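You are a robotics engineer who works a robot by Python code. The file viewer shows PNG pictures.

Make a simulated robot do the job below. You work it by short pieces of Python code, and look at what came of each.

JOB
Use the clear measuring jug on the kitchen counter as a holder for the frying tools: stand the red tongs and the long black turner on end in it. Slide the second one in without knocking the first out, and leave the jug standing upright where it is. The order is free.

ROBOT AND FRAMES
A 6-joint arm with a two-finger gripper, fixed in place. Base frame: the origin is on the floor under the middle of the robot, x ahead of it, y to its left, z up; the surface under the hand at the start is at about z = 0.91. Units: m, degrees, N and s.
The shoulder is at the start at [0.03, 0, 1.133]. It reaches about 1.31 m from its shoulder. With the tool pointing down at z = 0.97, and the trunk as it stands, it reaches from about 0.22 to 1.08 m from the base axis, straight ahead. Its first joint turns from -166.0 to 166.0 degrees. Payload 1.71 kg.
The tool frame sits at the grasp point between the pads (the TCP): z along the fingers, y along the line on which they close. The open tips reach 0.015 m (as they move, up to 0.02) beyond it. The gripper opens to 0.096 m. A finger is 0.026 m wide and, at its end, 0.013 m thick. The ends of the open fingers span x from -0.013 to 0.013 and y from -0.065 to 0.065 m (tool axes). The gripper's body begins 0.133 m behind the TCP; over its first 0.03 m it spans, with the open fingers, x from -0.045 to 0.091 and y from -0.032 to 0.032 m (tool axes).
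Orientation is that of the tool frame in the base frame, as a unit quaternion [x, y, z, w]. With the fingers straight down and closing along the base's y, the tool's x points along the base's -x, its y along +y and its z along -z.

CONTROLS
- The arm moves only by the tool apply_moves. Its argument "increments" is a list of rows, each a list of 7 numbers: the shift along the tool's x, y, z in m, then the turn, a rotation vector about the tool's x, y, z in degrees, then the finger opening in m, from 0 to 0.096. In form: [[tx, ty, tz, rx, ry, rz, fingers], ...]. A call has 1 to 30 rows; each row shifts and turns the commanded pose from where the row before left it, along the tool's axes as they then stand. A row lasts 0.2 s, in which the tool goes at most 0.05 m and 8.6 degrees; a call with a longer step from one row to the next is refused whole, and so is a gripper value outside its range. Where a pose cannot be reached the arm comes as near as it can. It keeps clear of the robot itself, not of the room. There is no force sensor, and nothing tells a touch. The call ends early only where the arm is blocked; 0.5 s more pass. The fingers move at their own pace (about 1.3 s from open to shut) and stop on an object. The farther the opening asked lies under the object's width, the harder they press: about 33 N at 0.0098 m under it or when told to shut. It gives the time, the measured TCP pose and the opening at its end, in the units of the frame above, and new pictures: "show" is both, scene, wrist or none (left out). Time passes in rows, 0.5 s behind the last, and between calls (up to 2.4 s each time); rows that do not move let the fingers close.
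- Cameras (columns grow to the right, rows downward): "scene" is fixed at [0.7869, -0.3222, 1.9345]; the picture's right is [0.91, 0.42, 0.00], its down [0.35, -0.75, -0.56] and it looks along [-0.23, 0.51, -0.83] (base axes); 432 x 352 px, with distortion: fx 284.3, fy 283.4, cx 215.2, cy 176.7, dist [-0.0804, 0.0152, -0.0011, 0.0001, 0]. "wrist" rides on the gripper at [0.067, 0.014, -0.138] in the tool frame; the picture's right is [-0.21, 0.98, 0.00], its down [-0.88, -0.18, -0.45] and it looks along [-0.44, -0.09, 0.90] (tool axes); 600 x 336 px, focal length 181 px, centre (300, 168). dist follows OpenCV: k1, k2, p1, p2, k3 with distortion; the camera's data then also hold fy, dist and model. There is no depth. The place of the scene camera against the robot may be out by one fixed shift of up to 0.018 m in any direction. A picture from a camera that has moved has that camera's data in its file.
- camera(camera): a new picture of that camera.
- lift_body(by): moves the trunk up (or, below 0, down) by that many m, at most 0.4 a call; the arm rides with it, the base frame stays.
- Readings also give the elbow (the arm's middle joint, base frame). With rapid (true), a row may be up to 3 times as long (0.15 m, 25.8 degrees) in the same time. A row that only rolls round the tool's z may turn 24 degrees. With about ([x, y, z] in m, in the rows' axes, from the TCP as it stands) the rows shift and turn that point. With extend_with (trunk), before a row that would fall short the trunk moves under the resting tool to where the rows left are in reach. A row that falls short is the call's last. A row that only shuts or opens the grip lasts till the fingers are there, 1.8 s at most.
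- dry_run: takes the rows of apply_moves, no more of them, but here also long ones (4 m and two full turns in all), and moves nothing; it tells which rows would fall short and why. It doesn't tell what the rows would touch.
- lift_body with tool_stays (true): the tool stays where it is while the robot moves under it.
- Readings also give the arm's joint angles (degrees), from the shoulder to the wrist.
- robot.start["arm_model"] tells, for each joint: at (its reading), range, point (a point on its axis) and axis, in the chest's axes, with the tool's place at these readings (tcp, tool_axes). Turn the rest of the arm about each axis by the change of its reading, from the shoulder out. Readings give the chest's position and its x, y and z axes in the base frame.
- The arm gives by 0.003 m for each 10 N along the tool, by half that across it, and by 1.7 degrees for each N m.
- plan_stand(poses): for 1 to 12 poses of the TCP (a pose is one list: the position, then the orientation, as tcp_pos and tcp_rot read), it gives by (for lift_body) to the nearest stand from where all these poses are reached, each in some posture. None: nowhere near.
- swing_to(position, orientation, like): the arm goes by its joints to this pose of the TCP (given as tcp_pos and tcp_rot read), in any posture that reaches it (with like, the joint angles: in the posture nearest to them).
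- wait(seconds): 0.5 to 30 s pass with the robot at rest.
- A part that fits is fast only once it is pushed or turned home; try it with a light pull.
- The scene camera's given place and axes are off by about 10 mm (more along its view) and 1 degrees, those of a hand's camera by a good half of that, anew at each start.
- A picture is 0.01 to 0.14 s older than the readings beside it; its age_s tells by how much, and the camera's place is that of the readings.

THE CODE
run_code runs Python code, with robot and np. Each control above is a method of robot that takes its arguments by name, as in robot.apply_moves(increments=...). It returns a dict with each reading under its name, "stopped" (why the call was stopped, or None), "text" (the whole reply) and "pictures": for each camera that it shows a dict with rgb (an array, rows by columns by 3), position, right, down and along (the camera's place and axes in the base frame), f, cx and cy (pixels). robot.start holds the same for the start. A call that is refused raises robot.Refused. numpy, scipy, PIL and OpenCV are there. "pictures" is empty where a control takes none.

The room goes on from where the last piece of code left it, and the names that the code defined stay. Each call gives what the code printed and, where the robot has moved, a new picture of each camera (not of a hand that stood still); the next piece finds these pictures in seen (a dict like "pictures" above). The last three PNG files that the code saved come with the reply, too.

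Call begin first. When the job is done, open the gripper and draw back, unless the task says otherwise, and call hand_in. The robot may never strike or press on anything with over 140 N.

Request:
begin()

```text
The code runs in /workdir/runs/start0.
time_s: 0.0
tcp_pos: [0.5579, 0.2285, 1.3227]
tcp_rot: [0.001, 1.0, -0.001, 0.0]
gripper_width: 0.0964
joint angles: [-24.5, -0.6, 0.0, 96.1, -0.3, 89.2, 24.5]
elbow: [0.0288, -0.0037, 1.6334]
trunk travel left (down, up): [-0.3, 0.09]
chest position: [0.0171, 0.0003, 1.1327]
chest axes: [[0.9999, 0.0, -0.0156], [0.0, 1.0, 0.0], [0.0156, 0.0, 0.9999]]
at 0 s; pictures: scene, wrist
```

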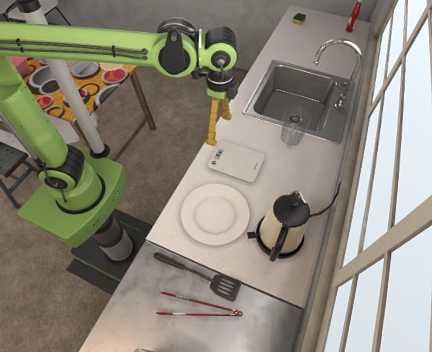

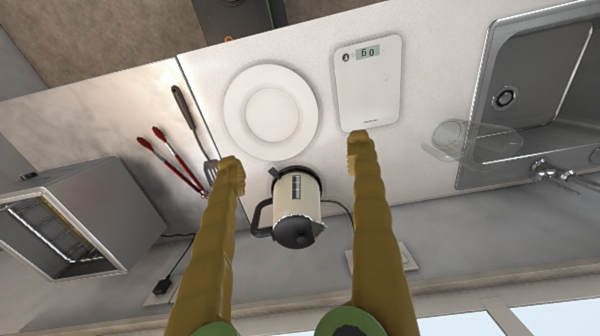

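```python
from PIL import Image
import cv2
print({k:v for k,v in robot.start.items() if k not in('pictures',)})
for n,p in robot.start['pictures'].items():
    print(n,{k:v for k,v in p.items() if k!='rgb'})
    Image.fromarray(p['rgb']).resize((p['rgb'].shape[1]*3,p['rgb'].shape[0]*3),Image.LANCZOS).save(n+'.png')
```

```text
{'stopped': None, 'text': 'time_s: 0.0\ntcp_pos: [0.5579, 0.2285, 1.3227]\ntcp_rot: [0.001, 1.0, -0.001, 0.0]\ngripper_width: 0.0964\njoint angles: [-24.5, -0.6, 0.0, 96.1, -0.3, 89.2, 24.5]\nelbow: [0.0288, -0.0037, 1.6334]\ntrunk travel left (down, up): [-0.3, 0.09]\nchest position: [0.0171, 0.0003, 1.1327]\nchest axes: [[0.9999, 0.0, -0.0156], [0.0, 1.0, 0.0], [0.0156, 0.0, 0.9999]]', 'time_s': 0.0, 'tcp_pos': [0.5579, 0.2285, 1.3227], 'tcp_rot': [0.001, 1.0, -0.001, 0.0], 'gripper_width': 0.0964, 'joint angles': [-24.5, -0.6, 0.0, 96.1, -0.3, 89.2, 24.5], 'elbow': [0.0288, -0.0037, 1.6334], 'trunk travel left (down, up)': [-0.3, 0.09], 'chest position': [0.0171, 0.0003, 1.1327], 'chest axes': [[0.9999, 0.0, -0.0156], [0.0, 1.0, 0.0], [0.0156, 0.0, 0.9999]], 'arm_model': {'at': [-24.48, -0.58, 0.0, 96.15, -0.31, 89.22, 24.47], 'range': [[-164.0, 164.0], [-52.0, 84.0], [0.0, 0.0], [28.0, 167.0], [-164.0, 164.0], [-115.0, 115.0], [-172.0, 172.0]], 'point': [[0.0151, 0.0, -0.1774], [0.0123, -0.0001, 0.0006], [0.0086, -0.0007, 0.1503], [-0.0001, -0.0022, 0.4997], [0.4176, 0.1877, 0.4568], [0.5086, 0.2291, 0.4583], [0.5105, 0.2291, 0.3933]], 'axis': [[0.0156, 0.0, -0.9999], [0.0, 0.0, 0.0], [0.0, 0.0, 0.0], [0.0, 0.0, 0.0], [0.91, 0.4144, 0.0142], [-0.4142, 0.9101, -0.0118], [0.0302, 0.0007, -0.9996]], 'slides': [False, False, False, False, False, False, False], 'tcp': [0.5162, 0.2293, 0.2064], 'tool_axes': [[-0.9996, -0.0002, -0.0302], [-0.0002, 1.0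, 0.0007], [0.0302, 0.0007, -0.9996]]}}
scene {'position': array([ 0.7869, -0.3222,  1.9345]), 'right': array([0.908 , 0.4189, 0.    ]), 'down': array([ 0.347 , -0.7522, -0.5602]), 'along': array([-0.2347,  0.5087, -0.8284]), 'f': 284.3, 'cx': 215.2, 'cy': 176.7, 'fy': 283.4, 'dist': array([-0.0804,  0.0152, -0.0011,  0.0001,  0.    ]), 'model': 'radial', 'age_s': 0.114}
wrist {'position': array([0.49  , 0.2444, 1.4625]), 'right': array([2.064e-01, 9.785e-01, 7.000e-04]), 'down': array([ 0.8765, -0.1852,  0.4444]), 'along': array([ 0.435 , -0.091 , -0.8958]), 'f': 181.2, 'cx': 300.0, 'cy': 168.0, 'age_s': 0.041}
at 0 s; pictures: scene.png, wrist.png
```

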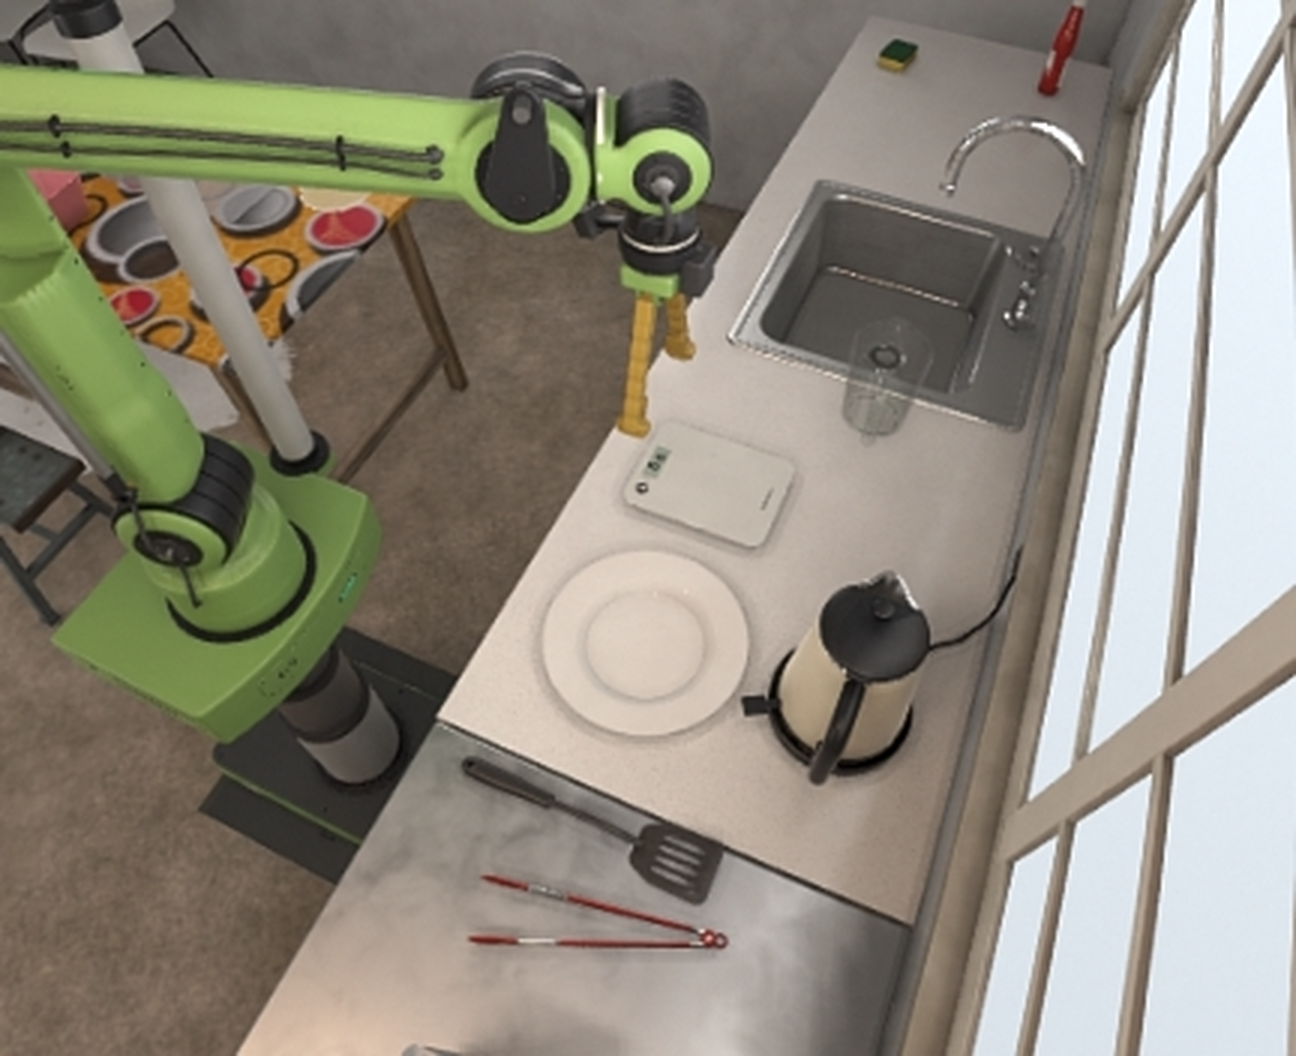

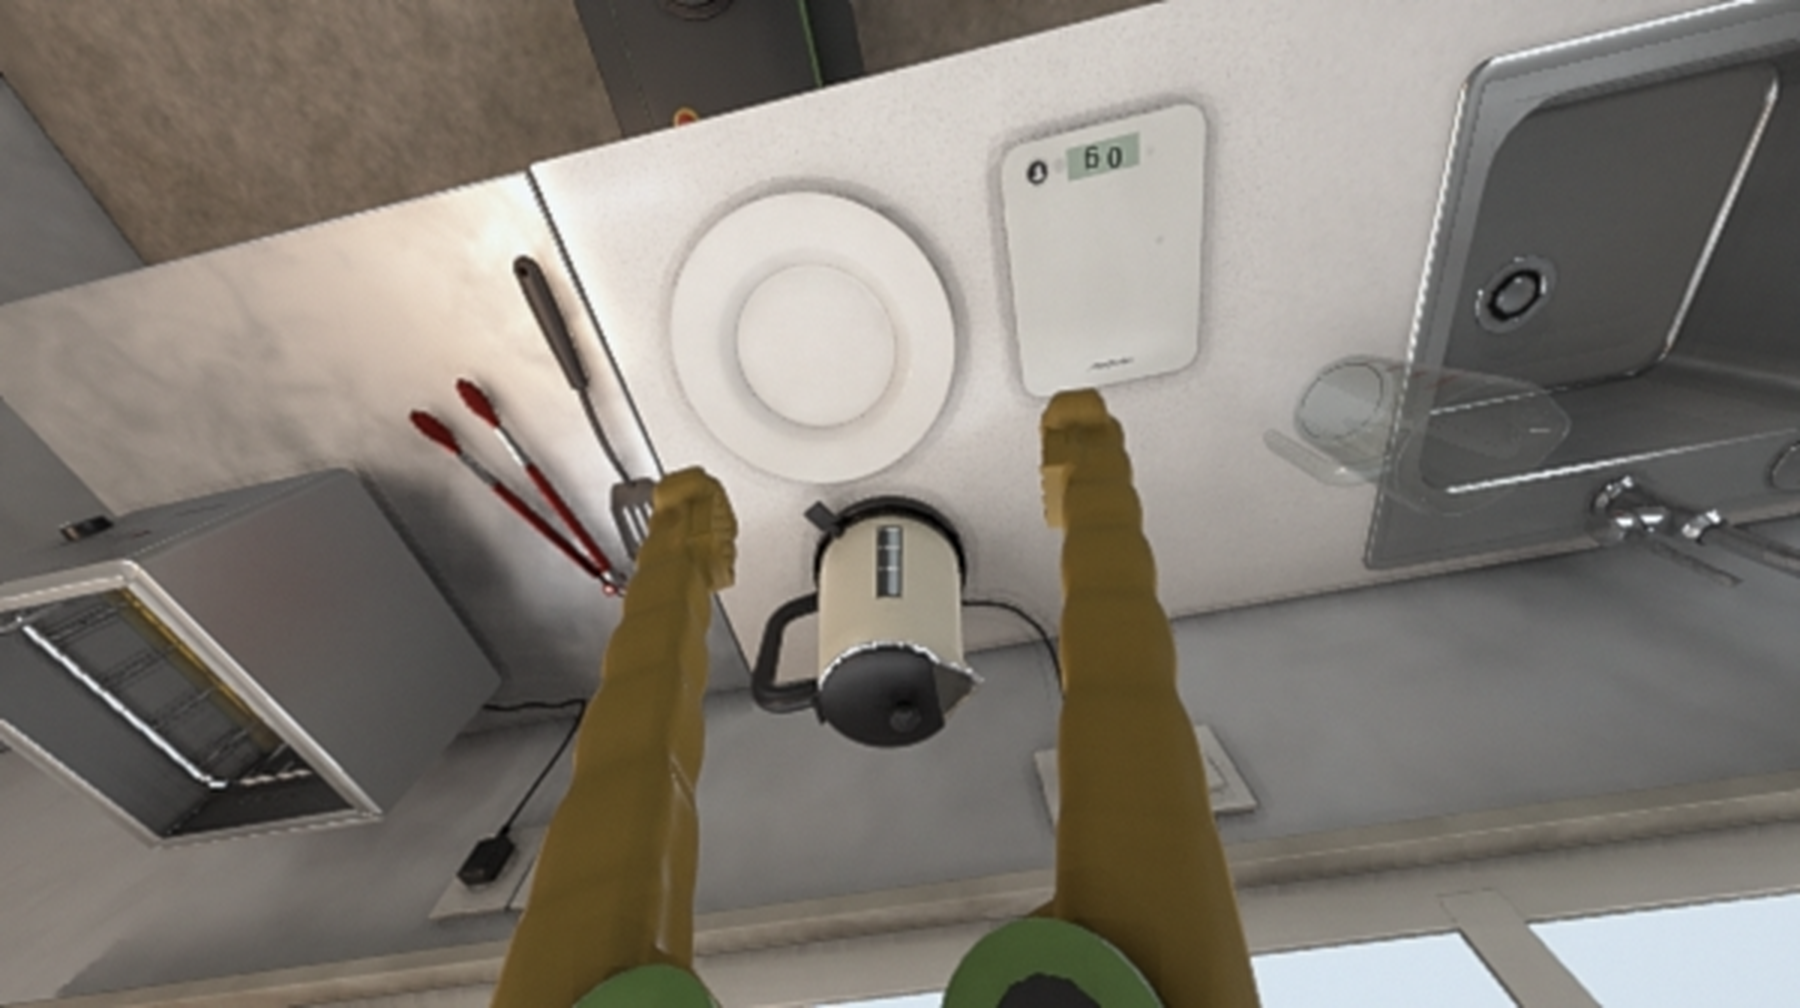

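```python
from scipy.spatial.transform import Rotation as Rot
np.set_printoptions(precision=4,suppress=True)
def ray(p,u,v):
    if 'dist' in p:
        K=np.array([[p['f'],0,p['cx']],[0,p['fy'],p['cy']],[0,0,1]])
        x,y=cv2.undistortPoints(np.array([[[u,v]]],float),K,np.array(p['dist']))[0,0]
    else:
        x,y=(u-p['cx'])/p['f'],(v-p['cy'])/p['f']
    d=x*np.array(p['right'])+y*np.array(p['down'])+np.array(p['along'])
    return np.array(p['position']),d/np.linalg.norm(d)
def bp(p,u,v,z=0.91):
    o,d=ray(p,u,v); return o+d*(z-o[2])/d[2]
def proj(p,X):
    X=np.atleast_2d(X)-np.array(p['position'])
    c=np.stack([X@p['right'],X@p['down'],X@p['along']],1)
    if 'dist' in p:
        K=np.array([[p['f'],0,p['cx']],[0,p['fy'],p['cy']],[0,0,1]])
        return cv2.projectPoints(c,np.zeros(3),np.zeros(3),K,np.array(p['dist']))[0][:,0]
    return c[:,:2]/c[:,2:]*p['f']+[p['cx'],p['cy']]
def tri(obs):
    A=np.zeros((3,3));b=np.zeros(3)
    for p,u,v in obs:
        o,d=ray(p,u,v);M=np.eye(3)-np.outer(d,d);A+=M;b+=M@o
    X=np.linalg.solve(A,b)
    return X,[np.round(proj(p,X)[0]-[u,v],1).tolist() for p,u,v in obs]
S0=robot.start['pictures']['scene'];W0=robot.start['pictures']['wrist']
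f=lambda u,v:((u+.5)/3-.5,(v+.5)/3-.5)
for n,a,b in [('turner end',(465,765),(523,258)),('turner handle front',(553,802),(580,388)),('tong tip1',(483,877),(460,380)),('tong tip2',(470,940),(412,412)),('tong ring',(722,941),(612,590)),('jug base',(873,410),(1340,405)),('seam',(440,720),(531,167)),('plate',(645,643),(815,340)),('kettle knob',(884,608),(903,715)),('scalebtn',(642,488),(1037,172))]:
    print(n,tri([(S0,*f(*a)),(W0,*f(*b))]),bp(S0,*f(*a)),bp(W0,*f(*b)))
def crop(p,box,s,name,pts=None):
    im=Image.fromarray(p['rgb']).crop(box);im=im.resize((im.width*s,im.height*s),Image.BICUBIC)
    a=np.array(im)
    if pts is not None:
        for u,v in proj(p,pts):
            cv2.circle(a,(int((u-box[0]+.5)*s),int((v-box[1]+.5)*s)),2,(255,0,255),-1)
    Image.fromarray(a).save(name)
crop(S0,(260,90,330,160),12,'a.png');crop(S0,(140,240,260,330),10,'b.png');crop(W0,(410,100,540,190),10,'c.png')
```

```text
turner end (array([ 0.437 , -0.1036,  0.9056]), [[-0.3, -0.1], [0.4, 0.4]]) [ 0.4397 -0.1043  0.91  ] [ 0.4363 -0.1014  0.91  ]
turner handle front (array([ 0.5599, -0.1007,  0.9171]), [[-0.4, -0.0], [0.4, 0.4]]) [ 0.5598 -0.0986  0.91  ] [ 0.5593 -0.1059  0.91  ]
tong tip1 (array([ 0.528 , -0.2124,  0.9196]), [[-0.7, -0.1], [0.7, 0.6]]) [ 0.5278 -0.2107  0.91  ] [ 0.5265 -0.2216  0.91  ]
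tong tip2 (array([ 0.5484, -0.2778,  0.9203]), [[-1.0, -0.2], [1.0, 0.8]]) [ 0.5492 -0.2764  0.91  ] [ 0.5465 -0.2894  0.91  ]
tong ring (array([ 0.7963, -0.1659,  0.9281]), [[-2.5, 0.3], [1.8, 1.5]]) [ 0.8037 -0.1588  0.91  ] [ 0.799  -0.1834  0.91  ]
jug base (array([0.73  , 0.6448, 0.9357]), [[-0.6, 0.7], [1.7, 0.5]]) [0.7297 0.6754 0.91  ] [0.7391 0.6591 0.91  ]
seam (array([ 0.3719, -0.0642,  0.8967]), [[-0.7, -0.2], [0.9, 1.1]]) [ 0.3801 -0.0672  0.91  ] [ 0.372 -0.058  0.91 ]
plate (array([0.5665, 0.1431, 0.9041]), [[-0.8, 0.0], [0.7, 0.8]]) [0.5704 0.1419 0.91  ] [0.5631 0.1428 0.91  ]
kettle knob (array([0.8317, 0.176 , 1.1452]), [[-0.6, 0.4], [0.7, 0.6]]) [0.8468 0.3273 0.91  ] [1.0808 0.1231 0.91  ]
scalebtn (array([0.4647, 0.3658, 0.9259]), [[0.6, -0.1], [-0.6, -0.8]]) [0.4575 0.3752 0.91  ] [0.4662 0.3708 0.91  ]
at 0 s; pictures: a.png, b.png, c.png
```

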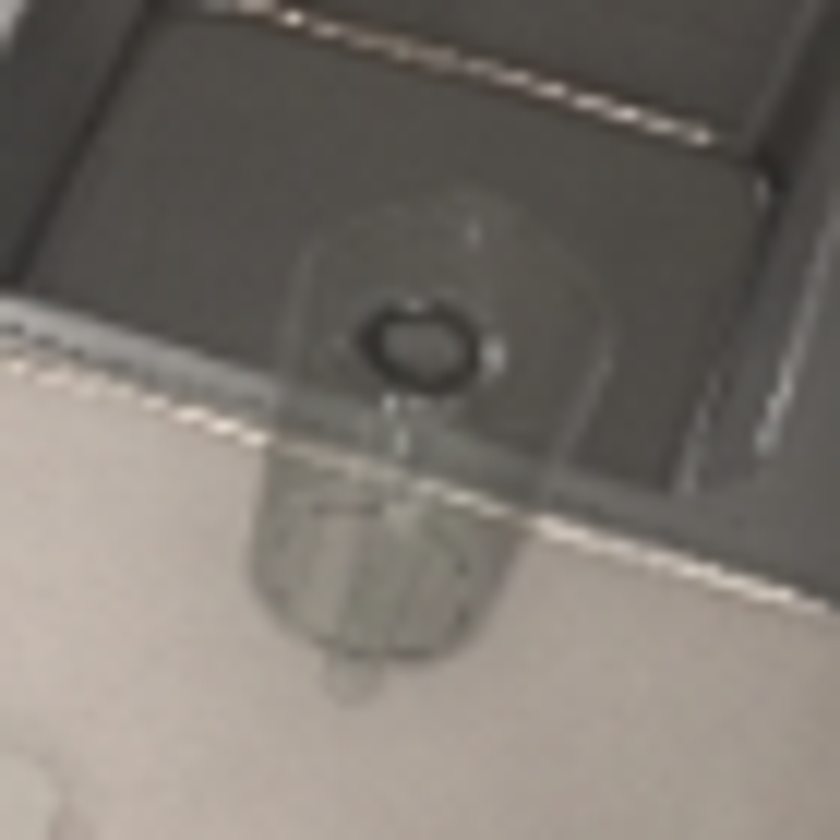

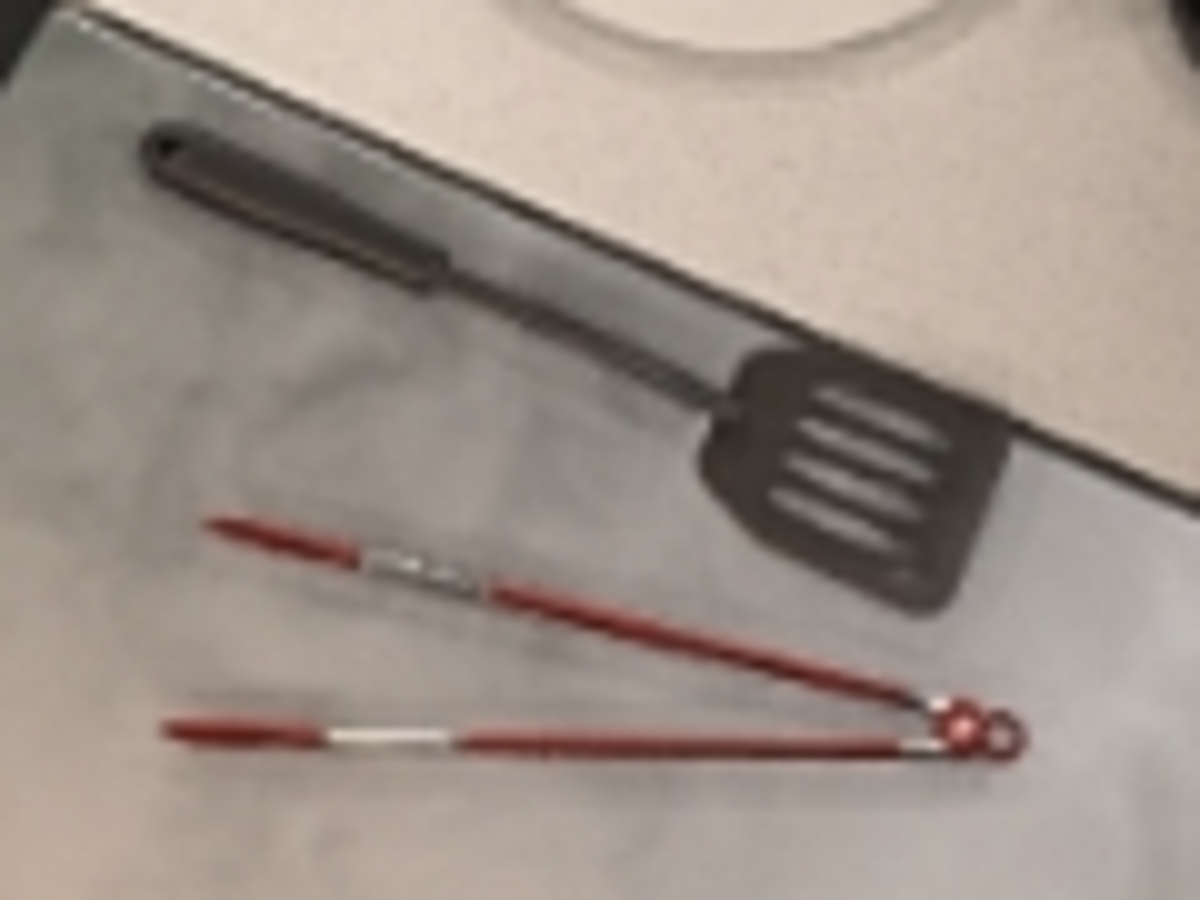

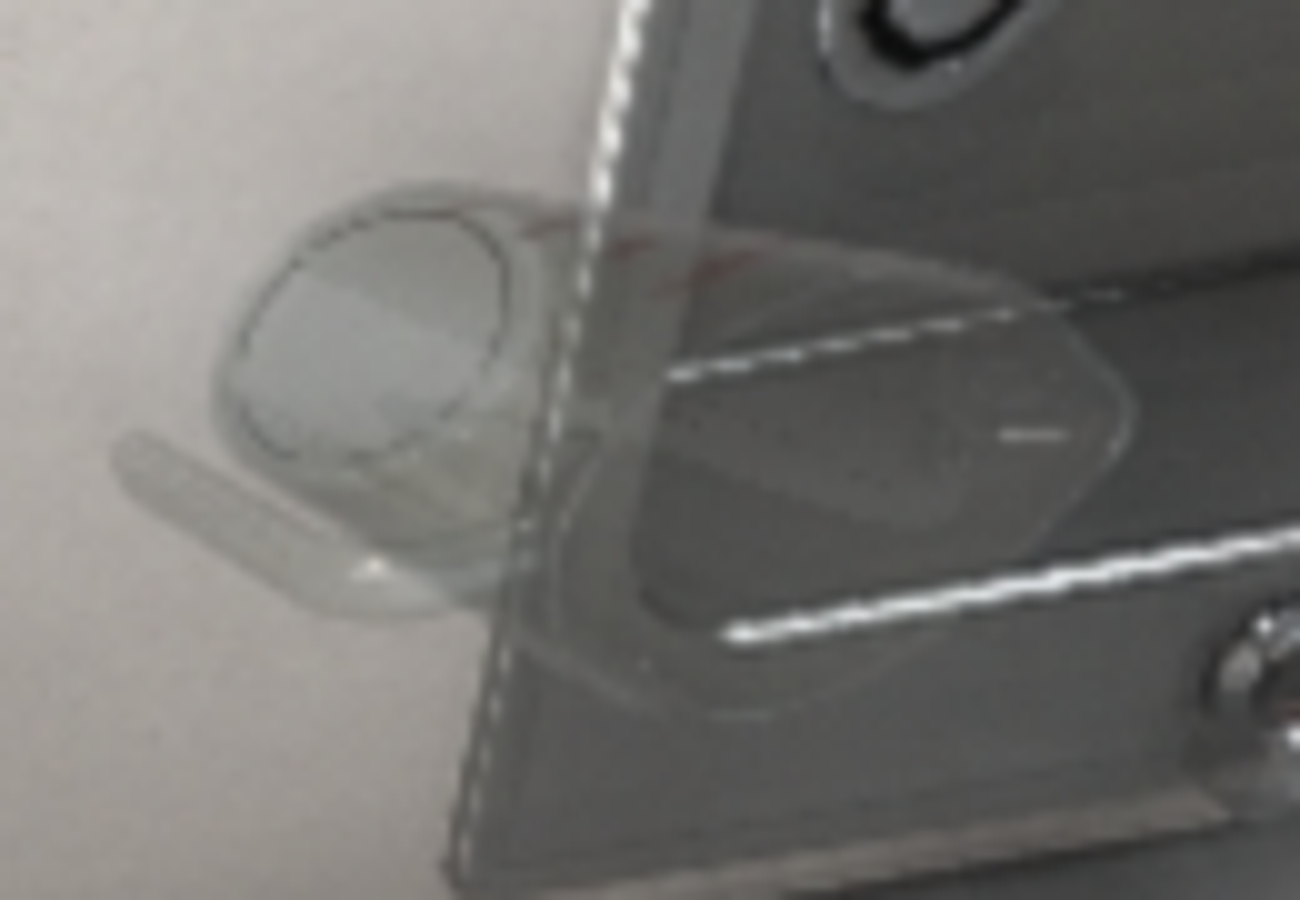

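```python
st={'pos':np.array(robot.start['tcp_pos']),'R':Rot.from_quat(robot.start['tcp_rot']),'g':0.096}
def upd(r):
    st['pos']=np.array(r['tcp_pos']);st['R']=Rot.from_quat(r['tcp_rot']);st['r']=r
def rows_to(p0,R0,p1,R1,g,v=0.04,w=7.0,ease=True):
    p1=np.array(p1,float);dv=(R0.inv()*R1).as_rotvec()
    n=max(1,int(np.ceil(max(np.linalg.norm(p1-p0)/v,np.degrees(np.linalg.norm(dv))/w))))
    if ease and n>=3:
        wt=np.array([.35,.7]+[1]*(n-2)+[.7,.35])
    else: wt=np.ones(n)
    s=np.r_[0,np.cumsum(wt)/wt.sum()]
    rows=[]
    for a,b in zip(s[:-1],s[1:]):
        Ra=R0*Rot.from_rotvec(dv*a)
        rows.append(list(Ra.inv().apply((p1-p0)*(b-a)))+list(np.degrees(dv*(b-a)))+[g])
    return [[float(x) for x in r] for r in rows]
def goto(p,R=None,g=None,v=0.04,w=7.0,show=None,dry=False,quiet=False):
    R=st['R'] if R is None else R
    g=st['g'] if g is None else g
    rows=rows_to(st['pos'],st['R'],p,R,g,v,w)
    if dry:
        print(robot.dry_run(increments=rows[:30])['text']);return
    st['g']=g
    for i in range(0,len(rows),30):
        kw={'show':show} if show and i+30>=len(rows) else {}
        r=robot.apply_moves(increments=rows[i:i+30],**kw);upd(r)
        if r['stopped']: print('STOPPED',r['stopped'],r['text']);raise RuntimeError('stopped')
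    if not quiet: print('at',st['pos'],'err',np.round(st['pos']-p,4),'rot err',np.round(np.degrees((st['R']*R.inv()).as_rotvec()),1),'g',r['gripper_width'],'q',r['joint angles'])
    return r
DOWN=Rot.from_quat([0,1,0,0])
def down(yaw=0,pitch=0):  # pitch>0: fingers lean toward heading 'yaw'
    return Rot.from_euler('z',yaw,degrees=True)*Rot.from_euler('y',-pitch,degrees=True)*DOWN
def cam(n='wrist'): return robot.camera(camera=n)['pictures'][n]
def big(p,name,s=3,pts=None): crop(p,(0,0,p['rgb'].shape[1],p['rgb'].shape[0]),s,name,pts)
goto([0.62,0.62,1.24],down(0,0))
J1=cam();big(J1,'a.png')
```

```text
at [0.6173 0.6196 1.2415] err [-0.0027 -0.0004  0.0015] rot err [-0.1  0.  -0.1] g 0.0964 q [-47.6, 34.0, 0.0, 95.4, -0.5, 89.4, 47.6]
at 4 s; pictures: scene, wrist, a.png
```

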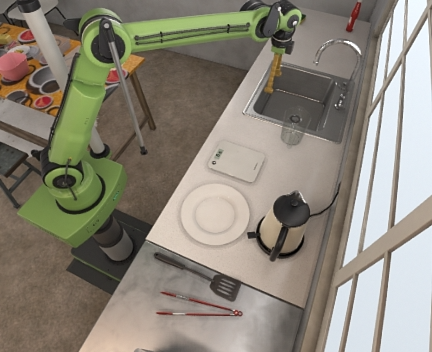

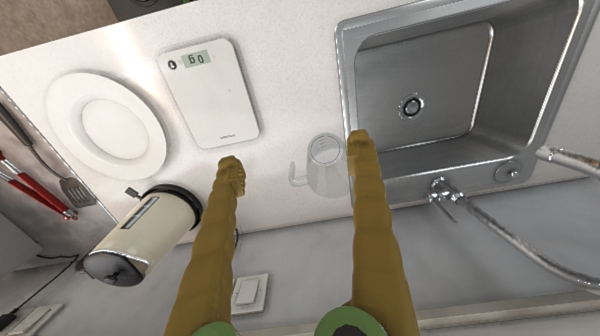

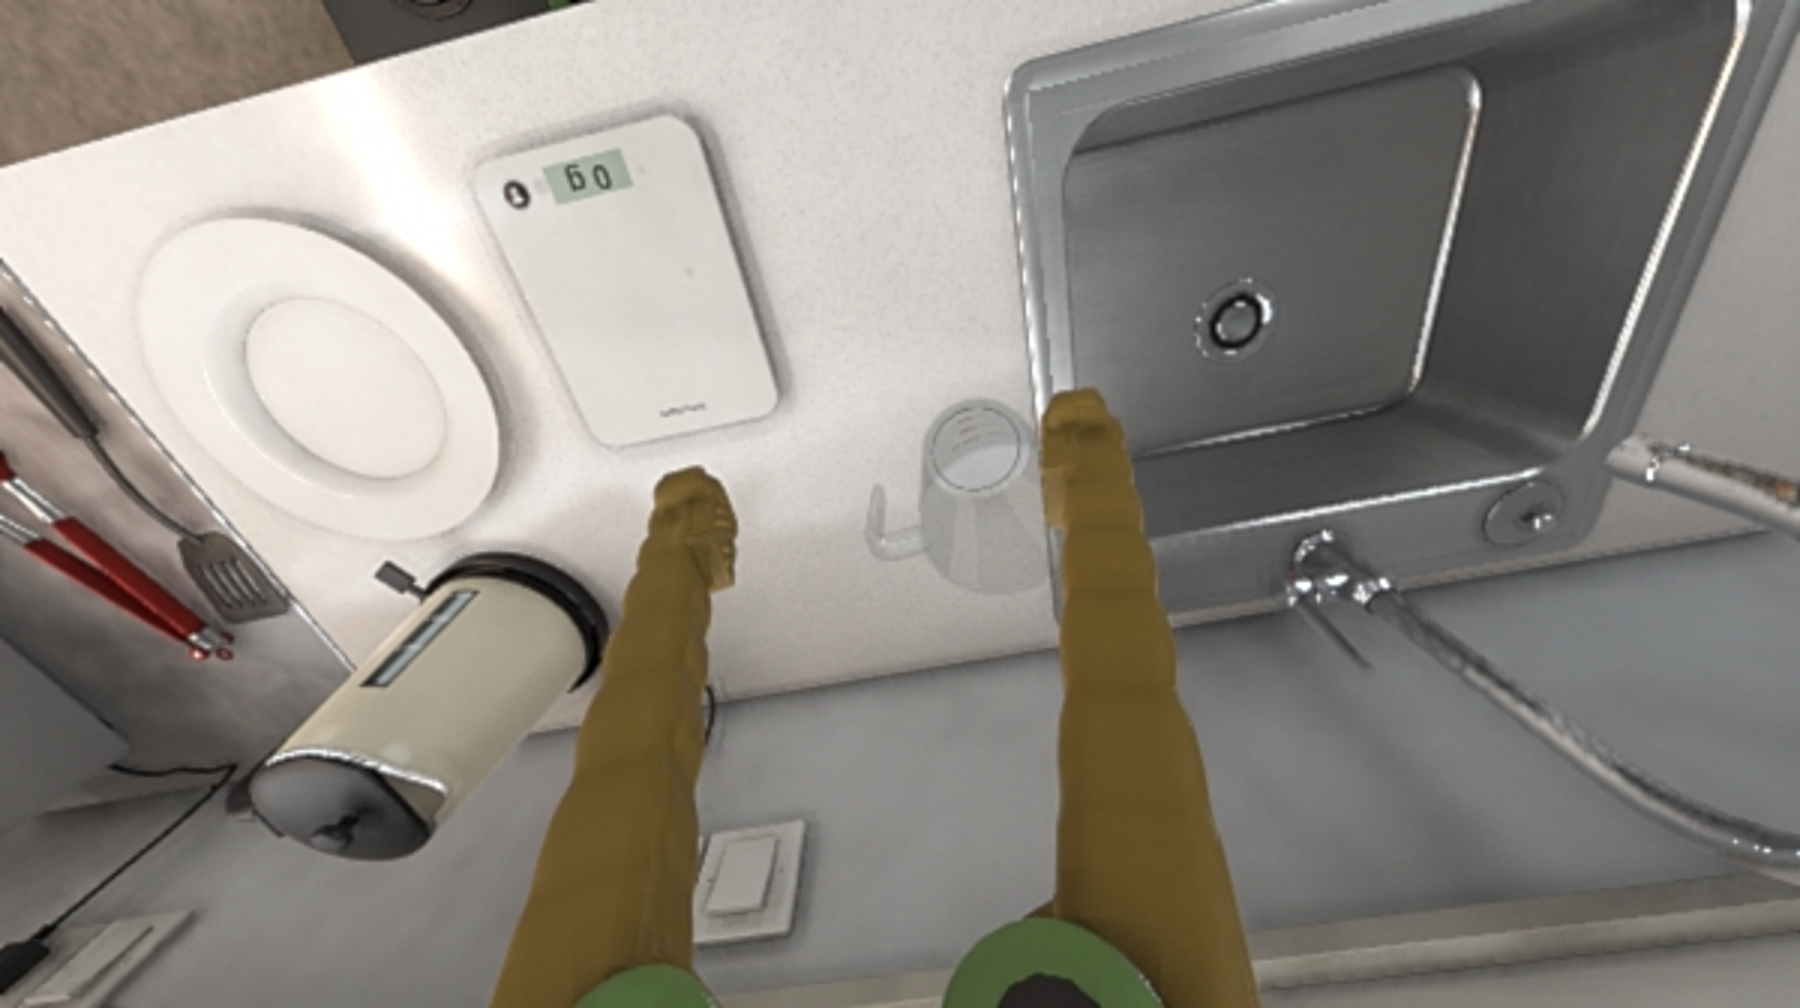

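```python
goto([0.76,0.65,1.17],down(0,0))
J2=cam();crop(J2,(200,20,440,220),6,'a.png')
goto([0.60,0.66,1.17],down(0,25))
goto([0.60,0.66,1.04],down(0,35))
J3=cam();crop(J3,(200,40,440,260),6,'b.png')
```

```text
at [0.7604 0.6508 1.1688] err [ 0.0004  0.0008 -0.0012] rot err [-0.1  0.1 -0.1] g 0.0964 q [-42.6, 53.6, 0.0, 89.6, -0.5, 89.5, 42.6]
at [0.5999 0.661  1.1697] err [-0.0001  0.001  -0.0003] rot err [ 0.5 -0.3  0.3] g 0.0964 q [-56.2, 31.1, 0.0, 109.6, -21.8, 75.3, 58.8]
at [0.5997 0.6595 1.0402] err [-0.0003 -0.0005  0.0002] rot err [-0.   0.2  0.1] g 0.0964 q [-58.4, 37.5, 0.0, 126.5, -31.5, 72.1, 63.4]
at 9 s; pictures: scene, wrist, a.png, b.png
```

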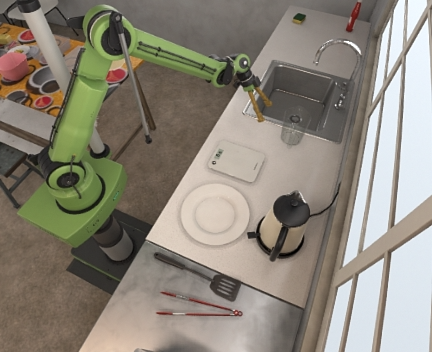

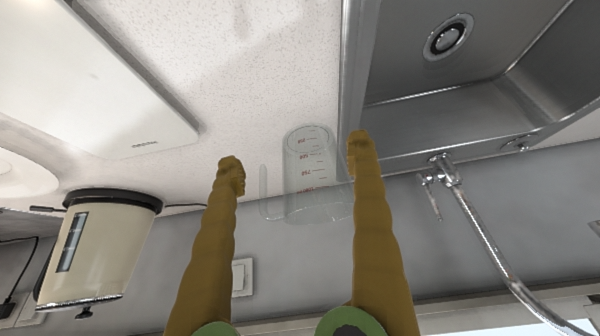

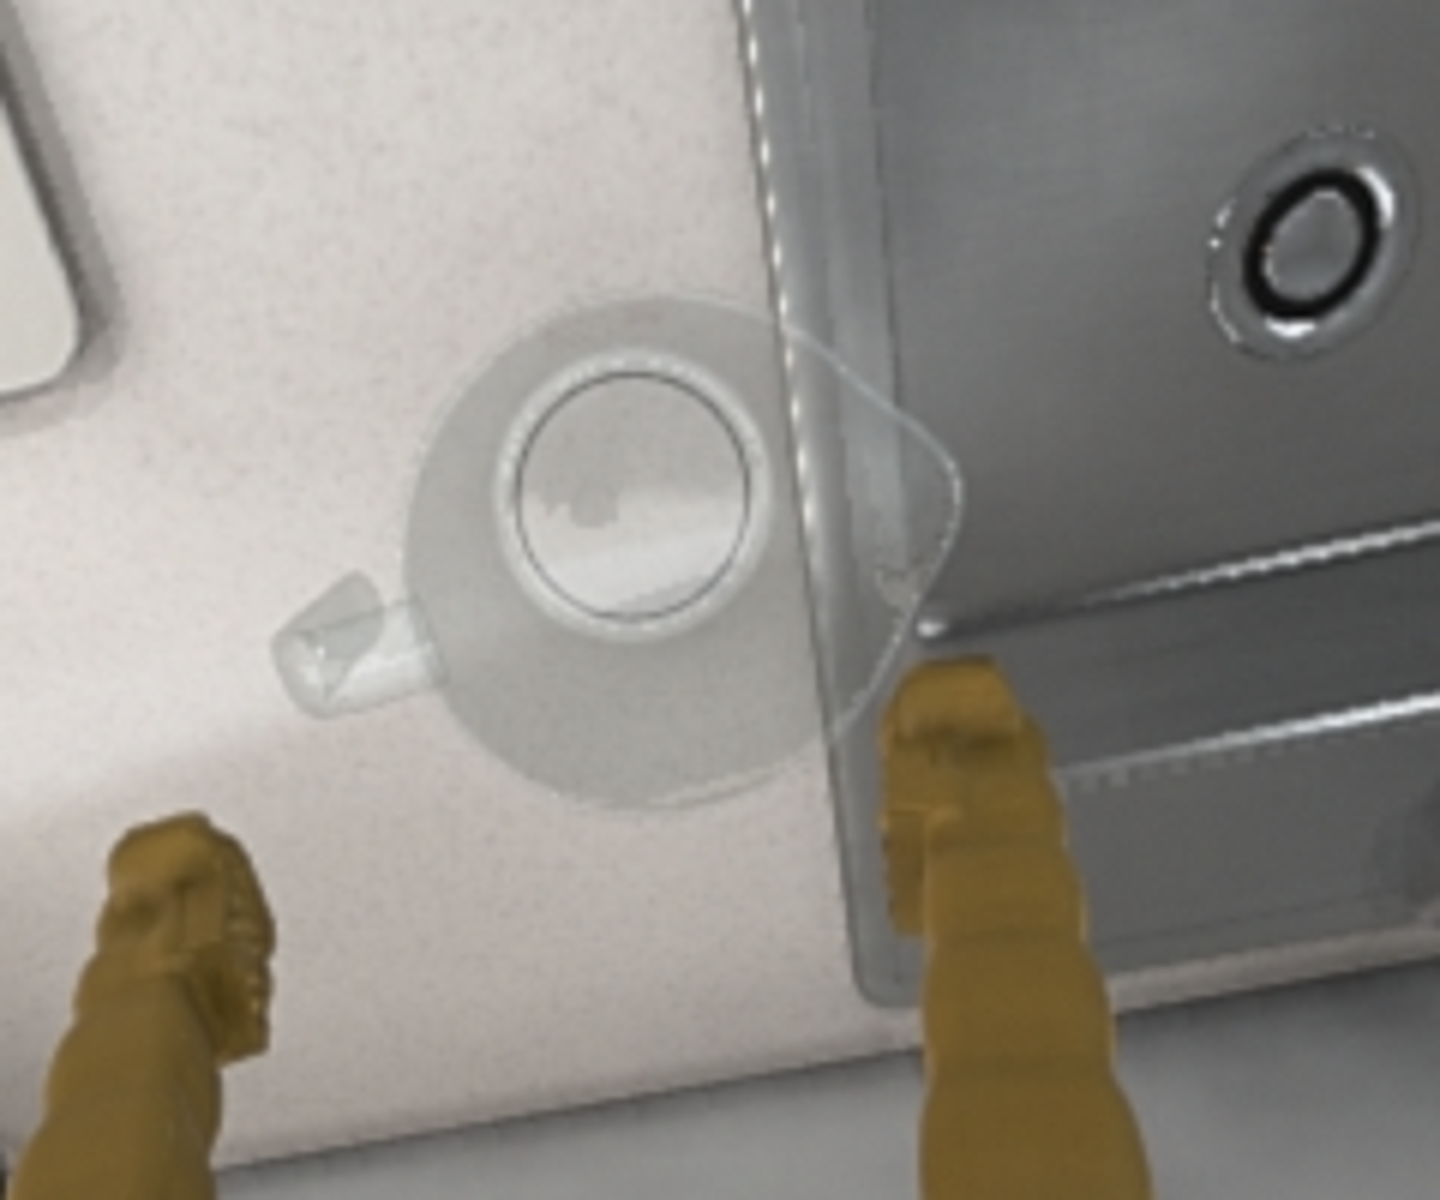

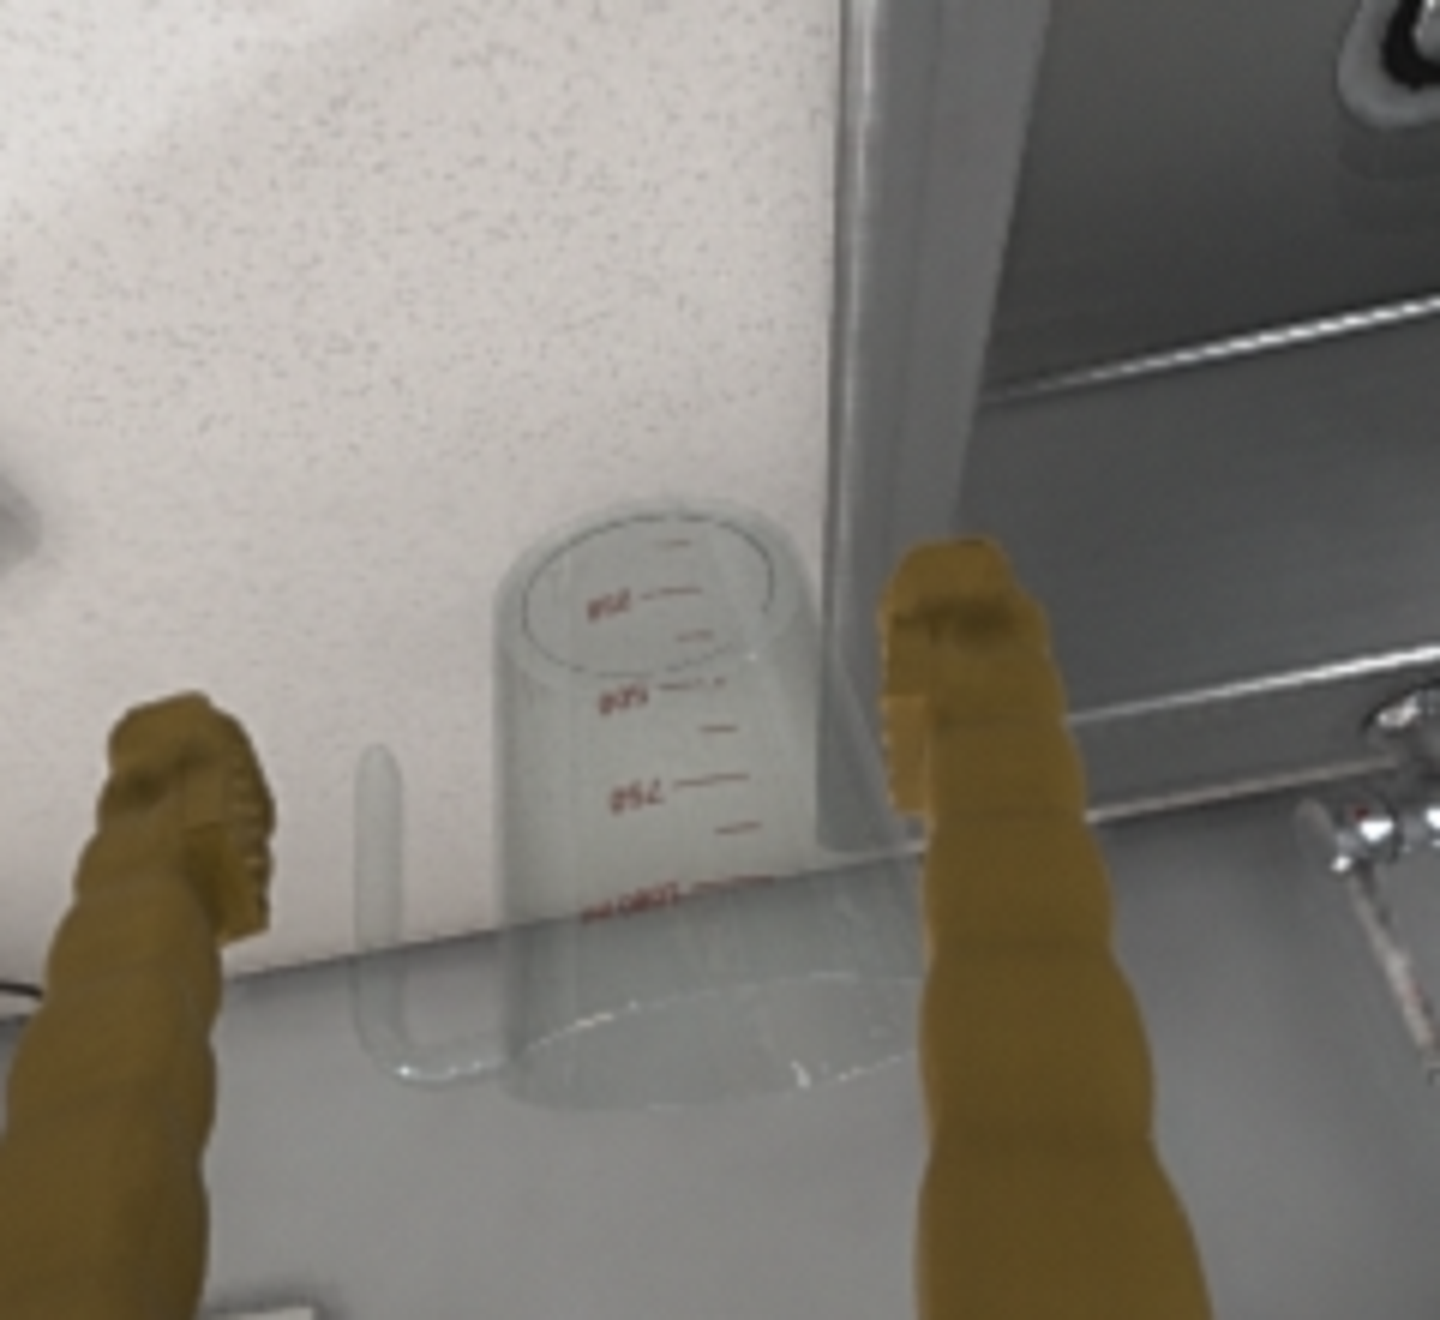

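```python
from scipy.optimize import least_squares
def uc(box,s,pts): return [(box[0]+(u+.5)/s-.5,box[1]+(v+.5)/s-.5) for u,v in pts]
def fitc(obs,x0):
    def res(x):
        return np.concatenate([[np.linalg.norm(bp(p,u,v,x[2])[:2]-x[:2])-x[3] for u,v in pts] for p,pts in obs])
    r=least_squares(res,x0);return r.x,np.round(r.fun*1000,1)
print(fitc([(J2,uc((200,20),6,[(632,372),(518,495),(750,495),(632,620),(550,408),(715,405),(550,582),(715,585)])),(J3,uc((200,40),6,[(670,514),(524,610),(774,580),(630,677),(570,545),(740,530),(560,663)])),(J1,uc((0,0),3,[(975,408),(931,450),(1021,447),(975,491)]))],[.735,.665,.915,.04]))
print(fitc([(J2,uc((200,20),6,[(640,293),(405,560),(640,812),(470,385),(470,725),(540,790),(760,778),(540,322),(730,305)])),(J3,uc((200,40),6,[(600,1020),(700,990),(530,1052),(600,1108),(700,1105),(520,1095)])),(J1,uc((0,0),3,[(990,594),(940,572)]))],[.735,.665,1.07,.055]))
print('spout',bp(J2,*uc((200,20),6,[(962,490)])[0],1.075),'handle',bp(J2,*uc((200,20),6,[(285,680)])[0],1.065))
goto([0.58,0.60,1.25],down(0,0))
goto([0.60,-0.16,1.25],down(0,0))
goto([0.62,-0.16,1.06],down(0,0))
T1=cam();big(T1,'a.png')
```

```text
(array([0.7386, 0.666 , 0.9075, 0.0403]), array([ 0.2,  0.2, -0.1,  0.9,  0.9,  0.2,  0.5,  0.8, -0.2, -3.1,  0.8,
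       -0.4, -2.6,  0.5, -1.8,  1.1,  4.2, -2.1,  0. ]))
(array([0.7403, 0.668 , 1.0493, 0.0571]), array([ 1.4,  1.7,  1. ,  1.3,  0.5,  2.5, -1.6,  2. ,  0.6, -3.7, -0.5,
       -3.1, -2.9, -1.4, -1.2,  0.7,  2.6]))
spout [0.7306 0.7306 1.075 ] handle [0.7419 0.5806 1.065 ]
at [0.5789 0.5994 1.2511] err [-0.0011 -0.0006  0.0011] rot err [-0.2 -0.1  0.2] g 0.0964 q [-48.8, 28.8, 0.0, 97.3, -0.8, 89.4, 48.6]
at [ 0.5972 -0.1611  1.2481] err [-0.0028 -0.0011 -0.0019] rot err [ 0.1  0.1 -0.1] g 0.0964 q [16.5, 2.7, 0.0, 105.4, 0.4, 89.2, -16.3]
at [ 0.6193 -0.1593  1.0591] err [-0.0007  0.0007 -0.0009] rot err [ 0.   0.1 -0.1] g 0.0964 q [15.6, 15.7, 0.0, 129.4, 0.2, 89.1, -15.5]
at 18 s; pictures: scene, wrist, a.png
```

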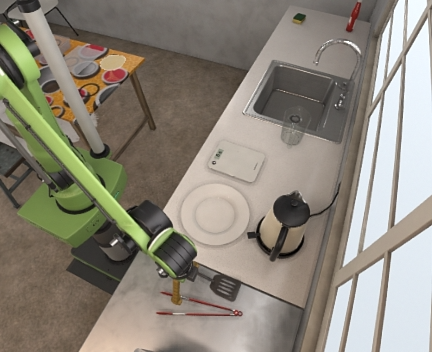

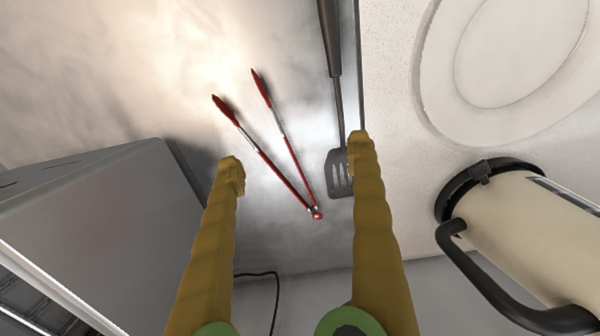

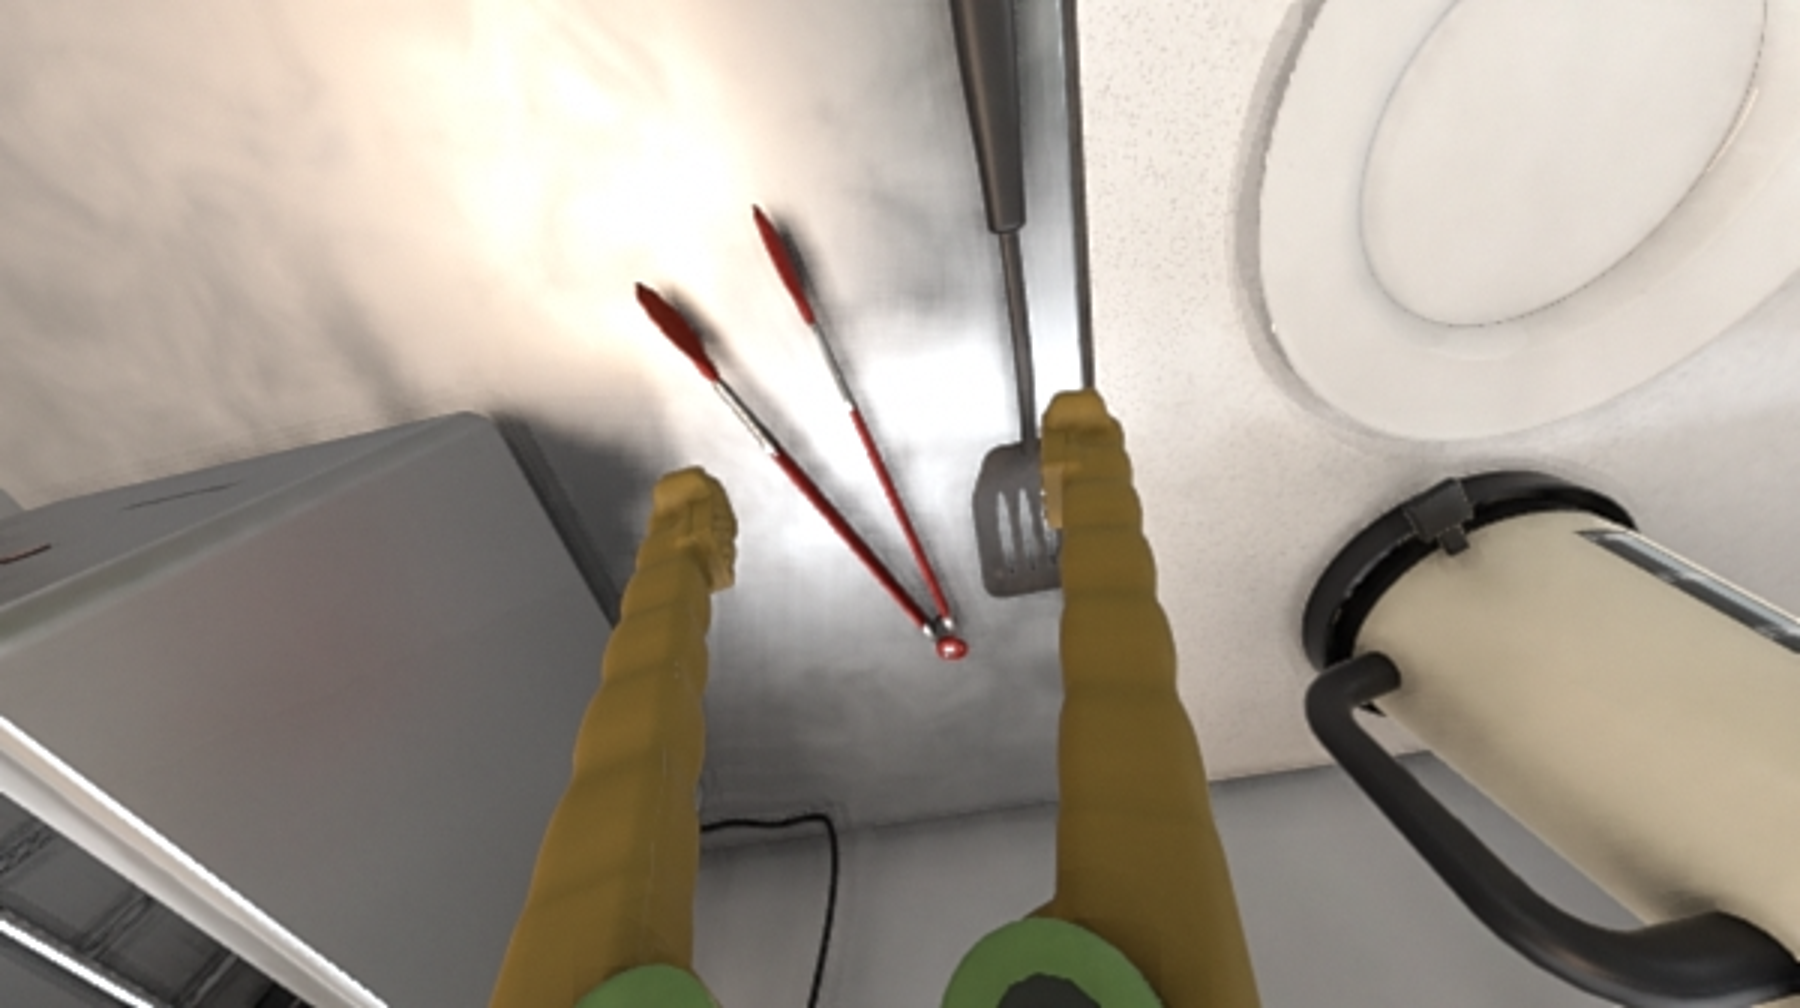

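```python
def snap():
    r=robot.camera(camera='wrist');p=r['pictures']['wrist'];p['tp']=st['pos'].copy();p['tR']=st['R'];return p
goto([0.56,-0.12,1.06],down(0,-15))
T2=snap();big(T2,'a.png')
goto([0.60,-0.08,1.05],down(-80,25))
T3=snap();big(T3,'b.png')
goto([0.60,-0.02,1.0],down(-85,45))
T4=snap();big(T4,'c.png')
```

```text
at [ 0.5605 -0.12    1.061 ] err [0.0005 0.     0.001 ] rot err [ 0.2  0.1 -0.3] g 0.0964 q [11.8, 15.9, 0.0, 130.5, -2.8, 103.7, -12.0]
at [ 0.6003 -0.0791  1.0496] err [ 0.0003  0.0009 -0.0004] rot err [-0.2 -0.3  0.1] g 0.0964 q [-2.9, 13.0, 0.0, 136.2, -25.2, 85.9, 83.9]
at [ 0.5985 -0.02    1.0008] err [-0.0015  0.      0.0008] rot err [0.2 0.1 0.4] g 0.0964 q [-16.4, 26.0, 0.0, 148.8, -44.5, 97.2, 98.5]
at 24 s; pictures: scene, wrist, a.png, b.png, c.png
```

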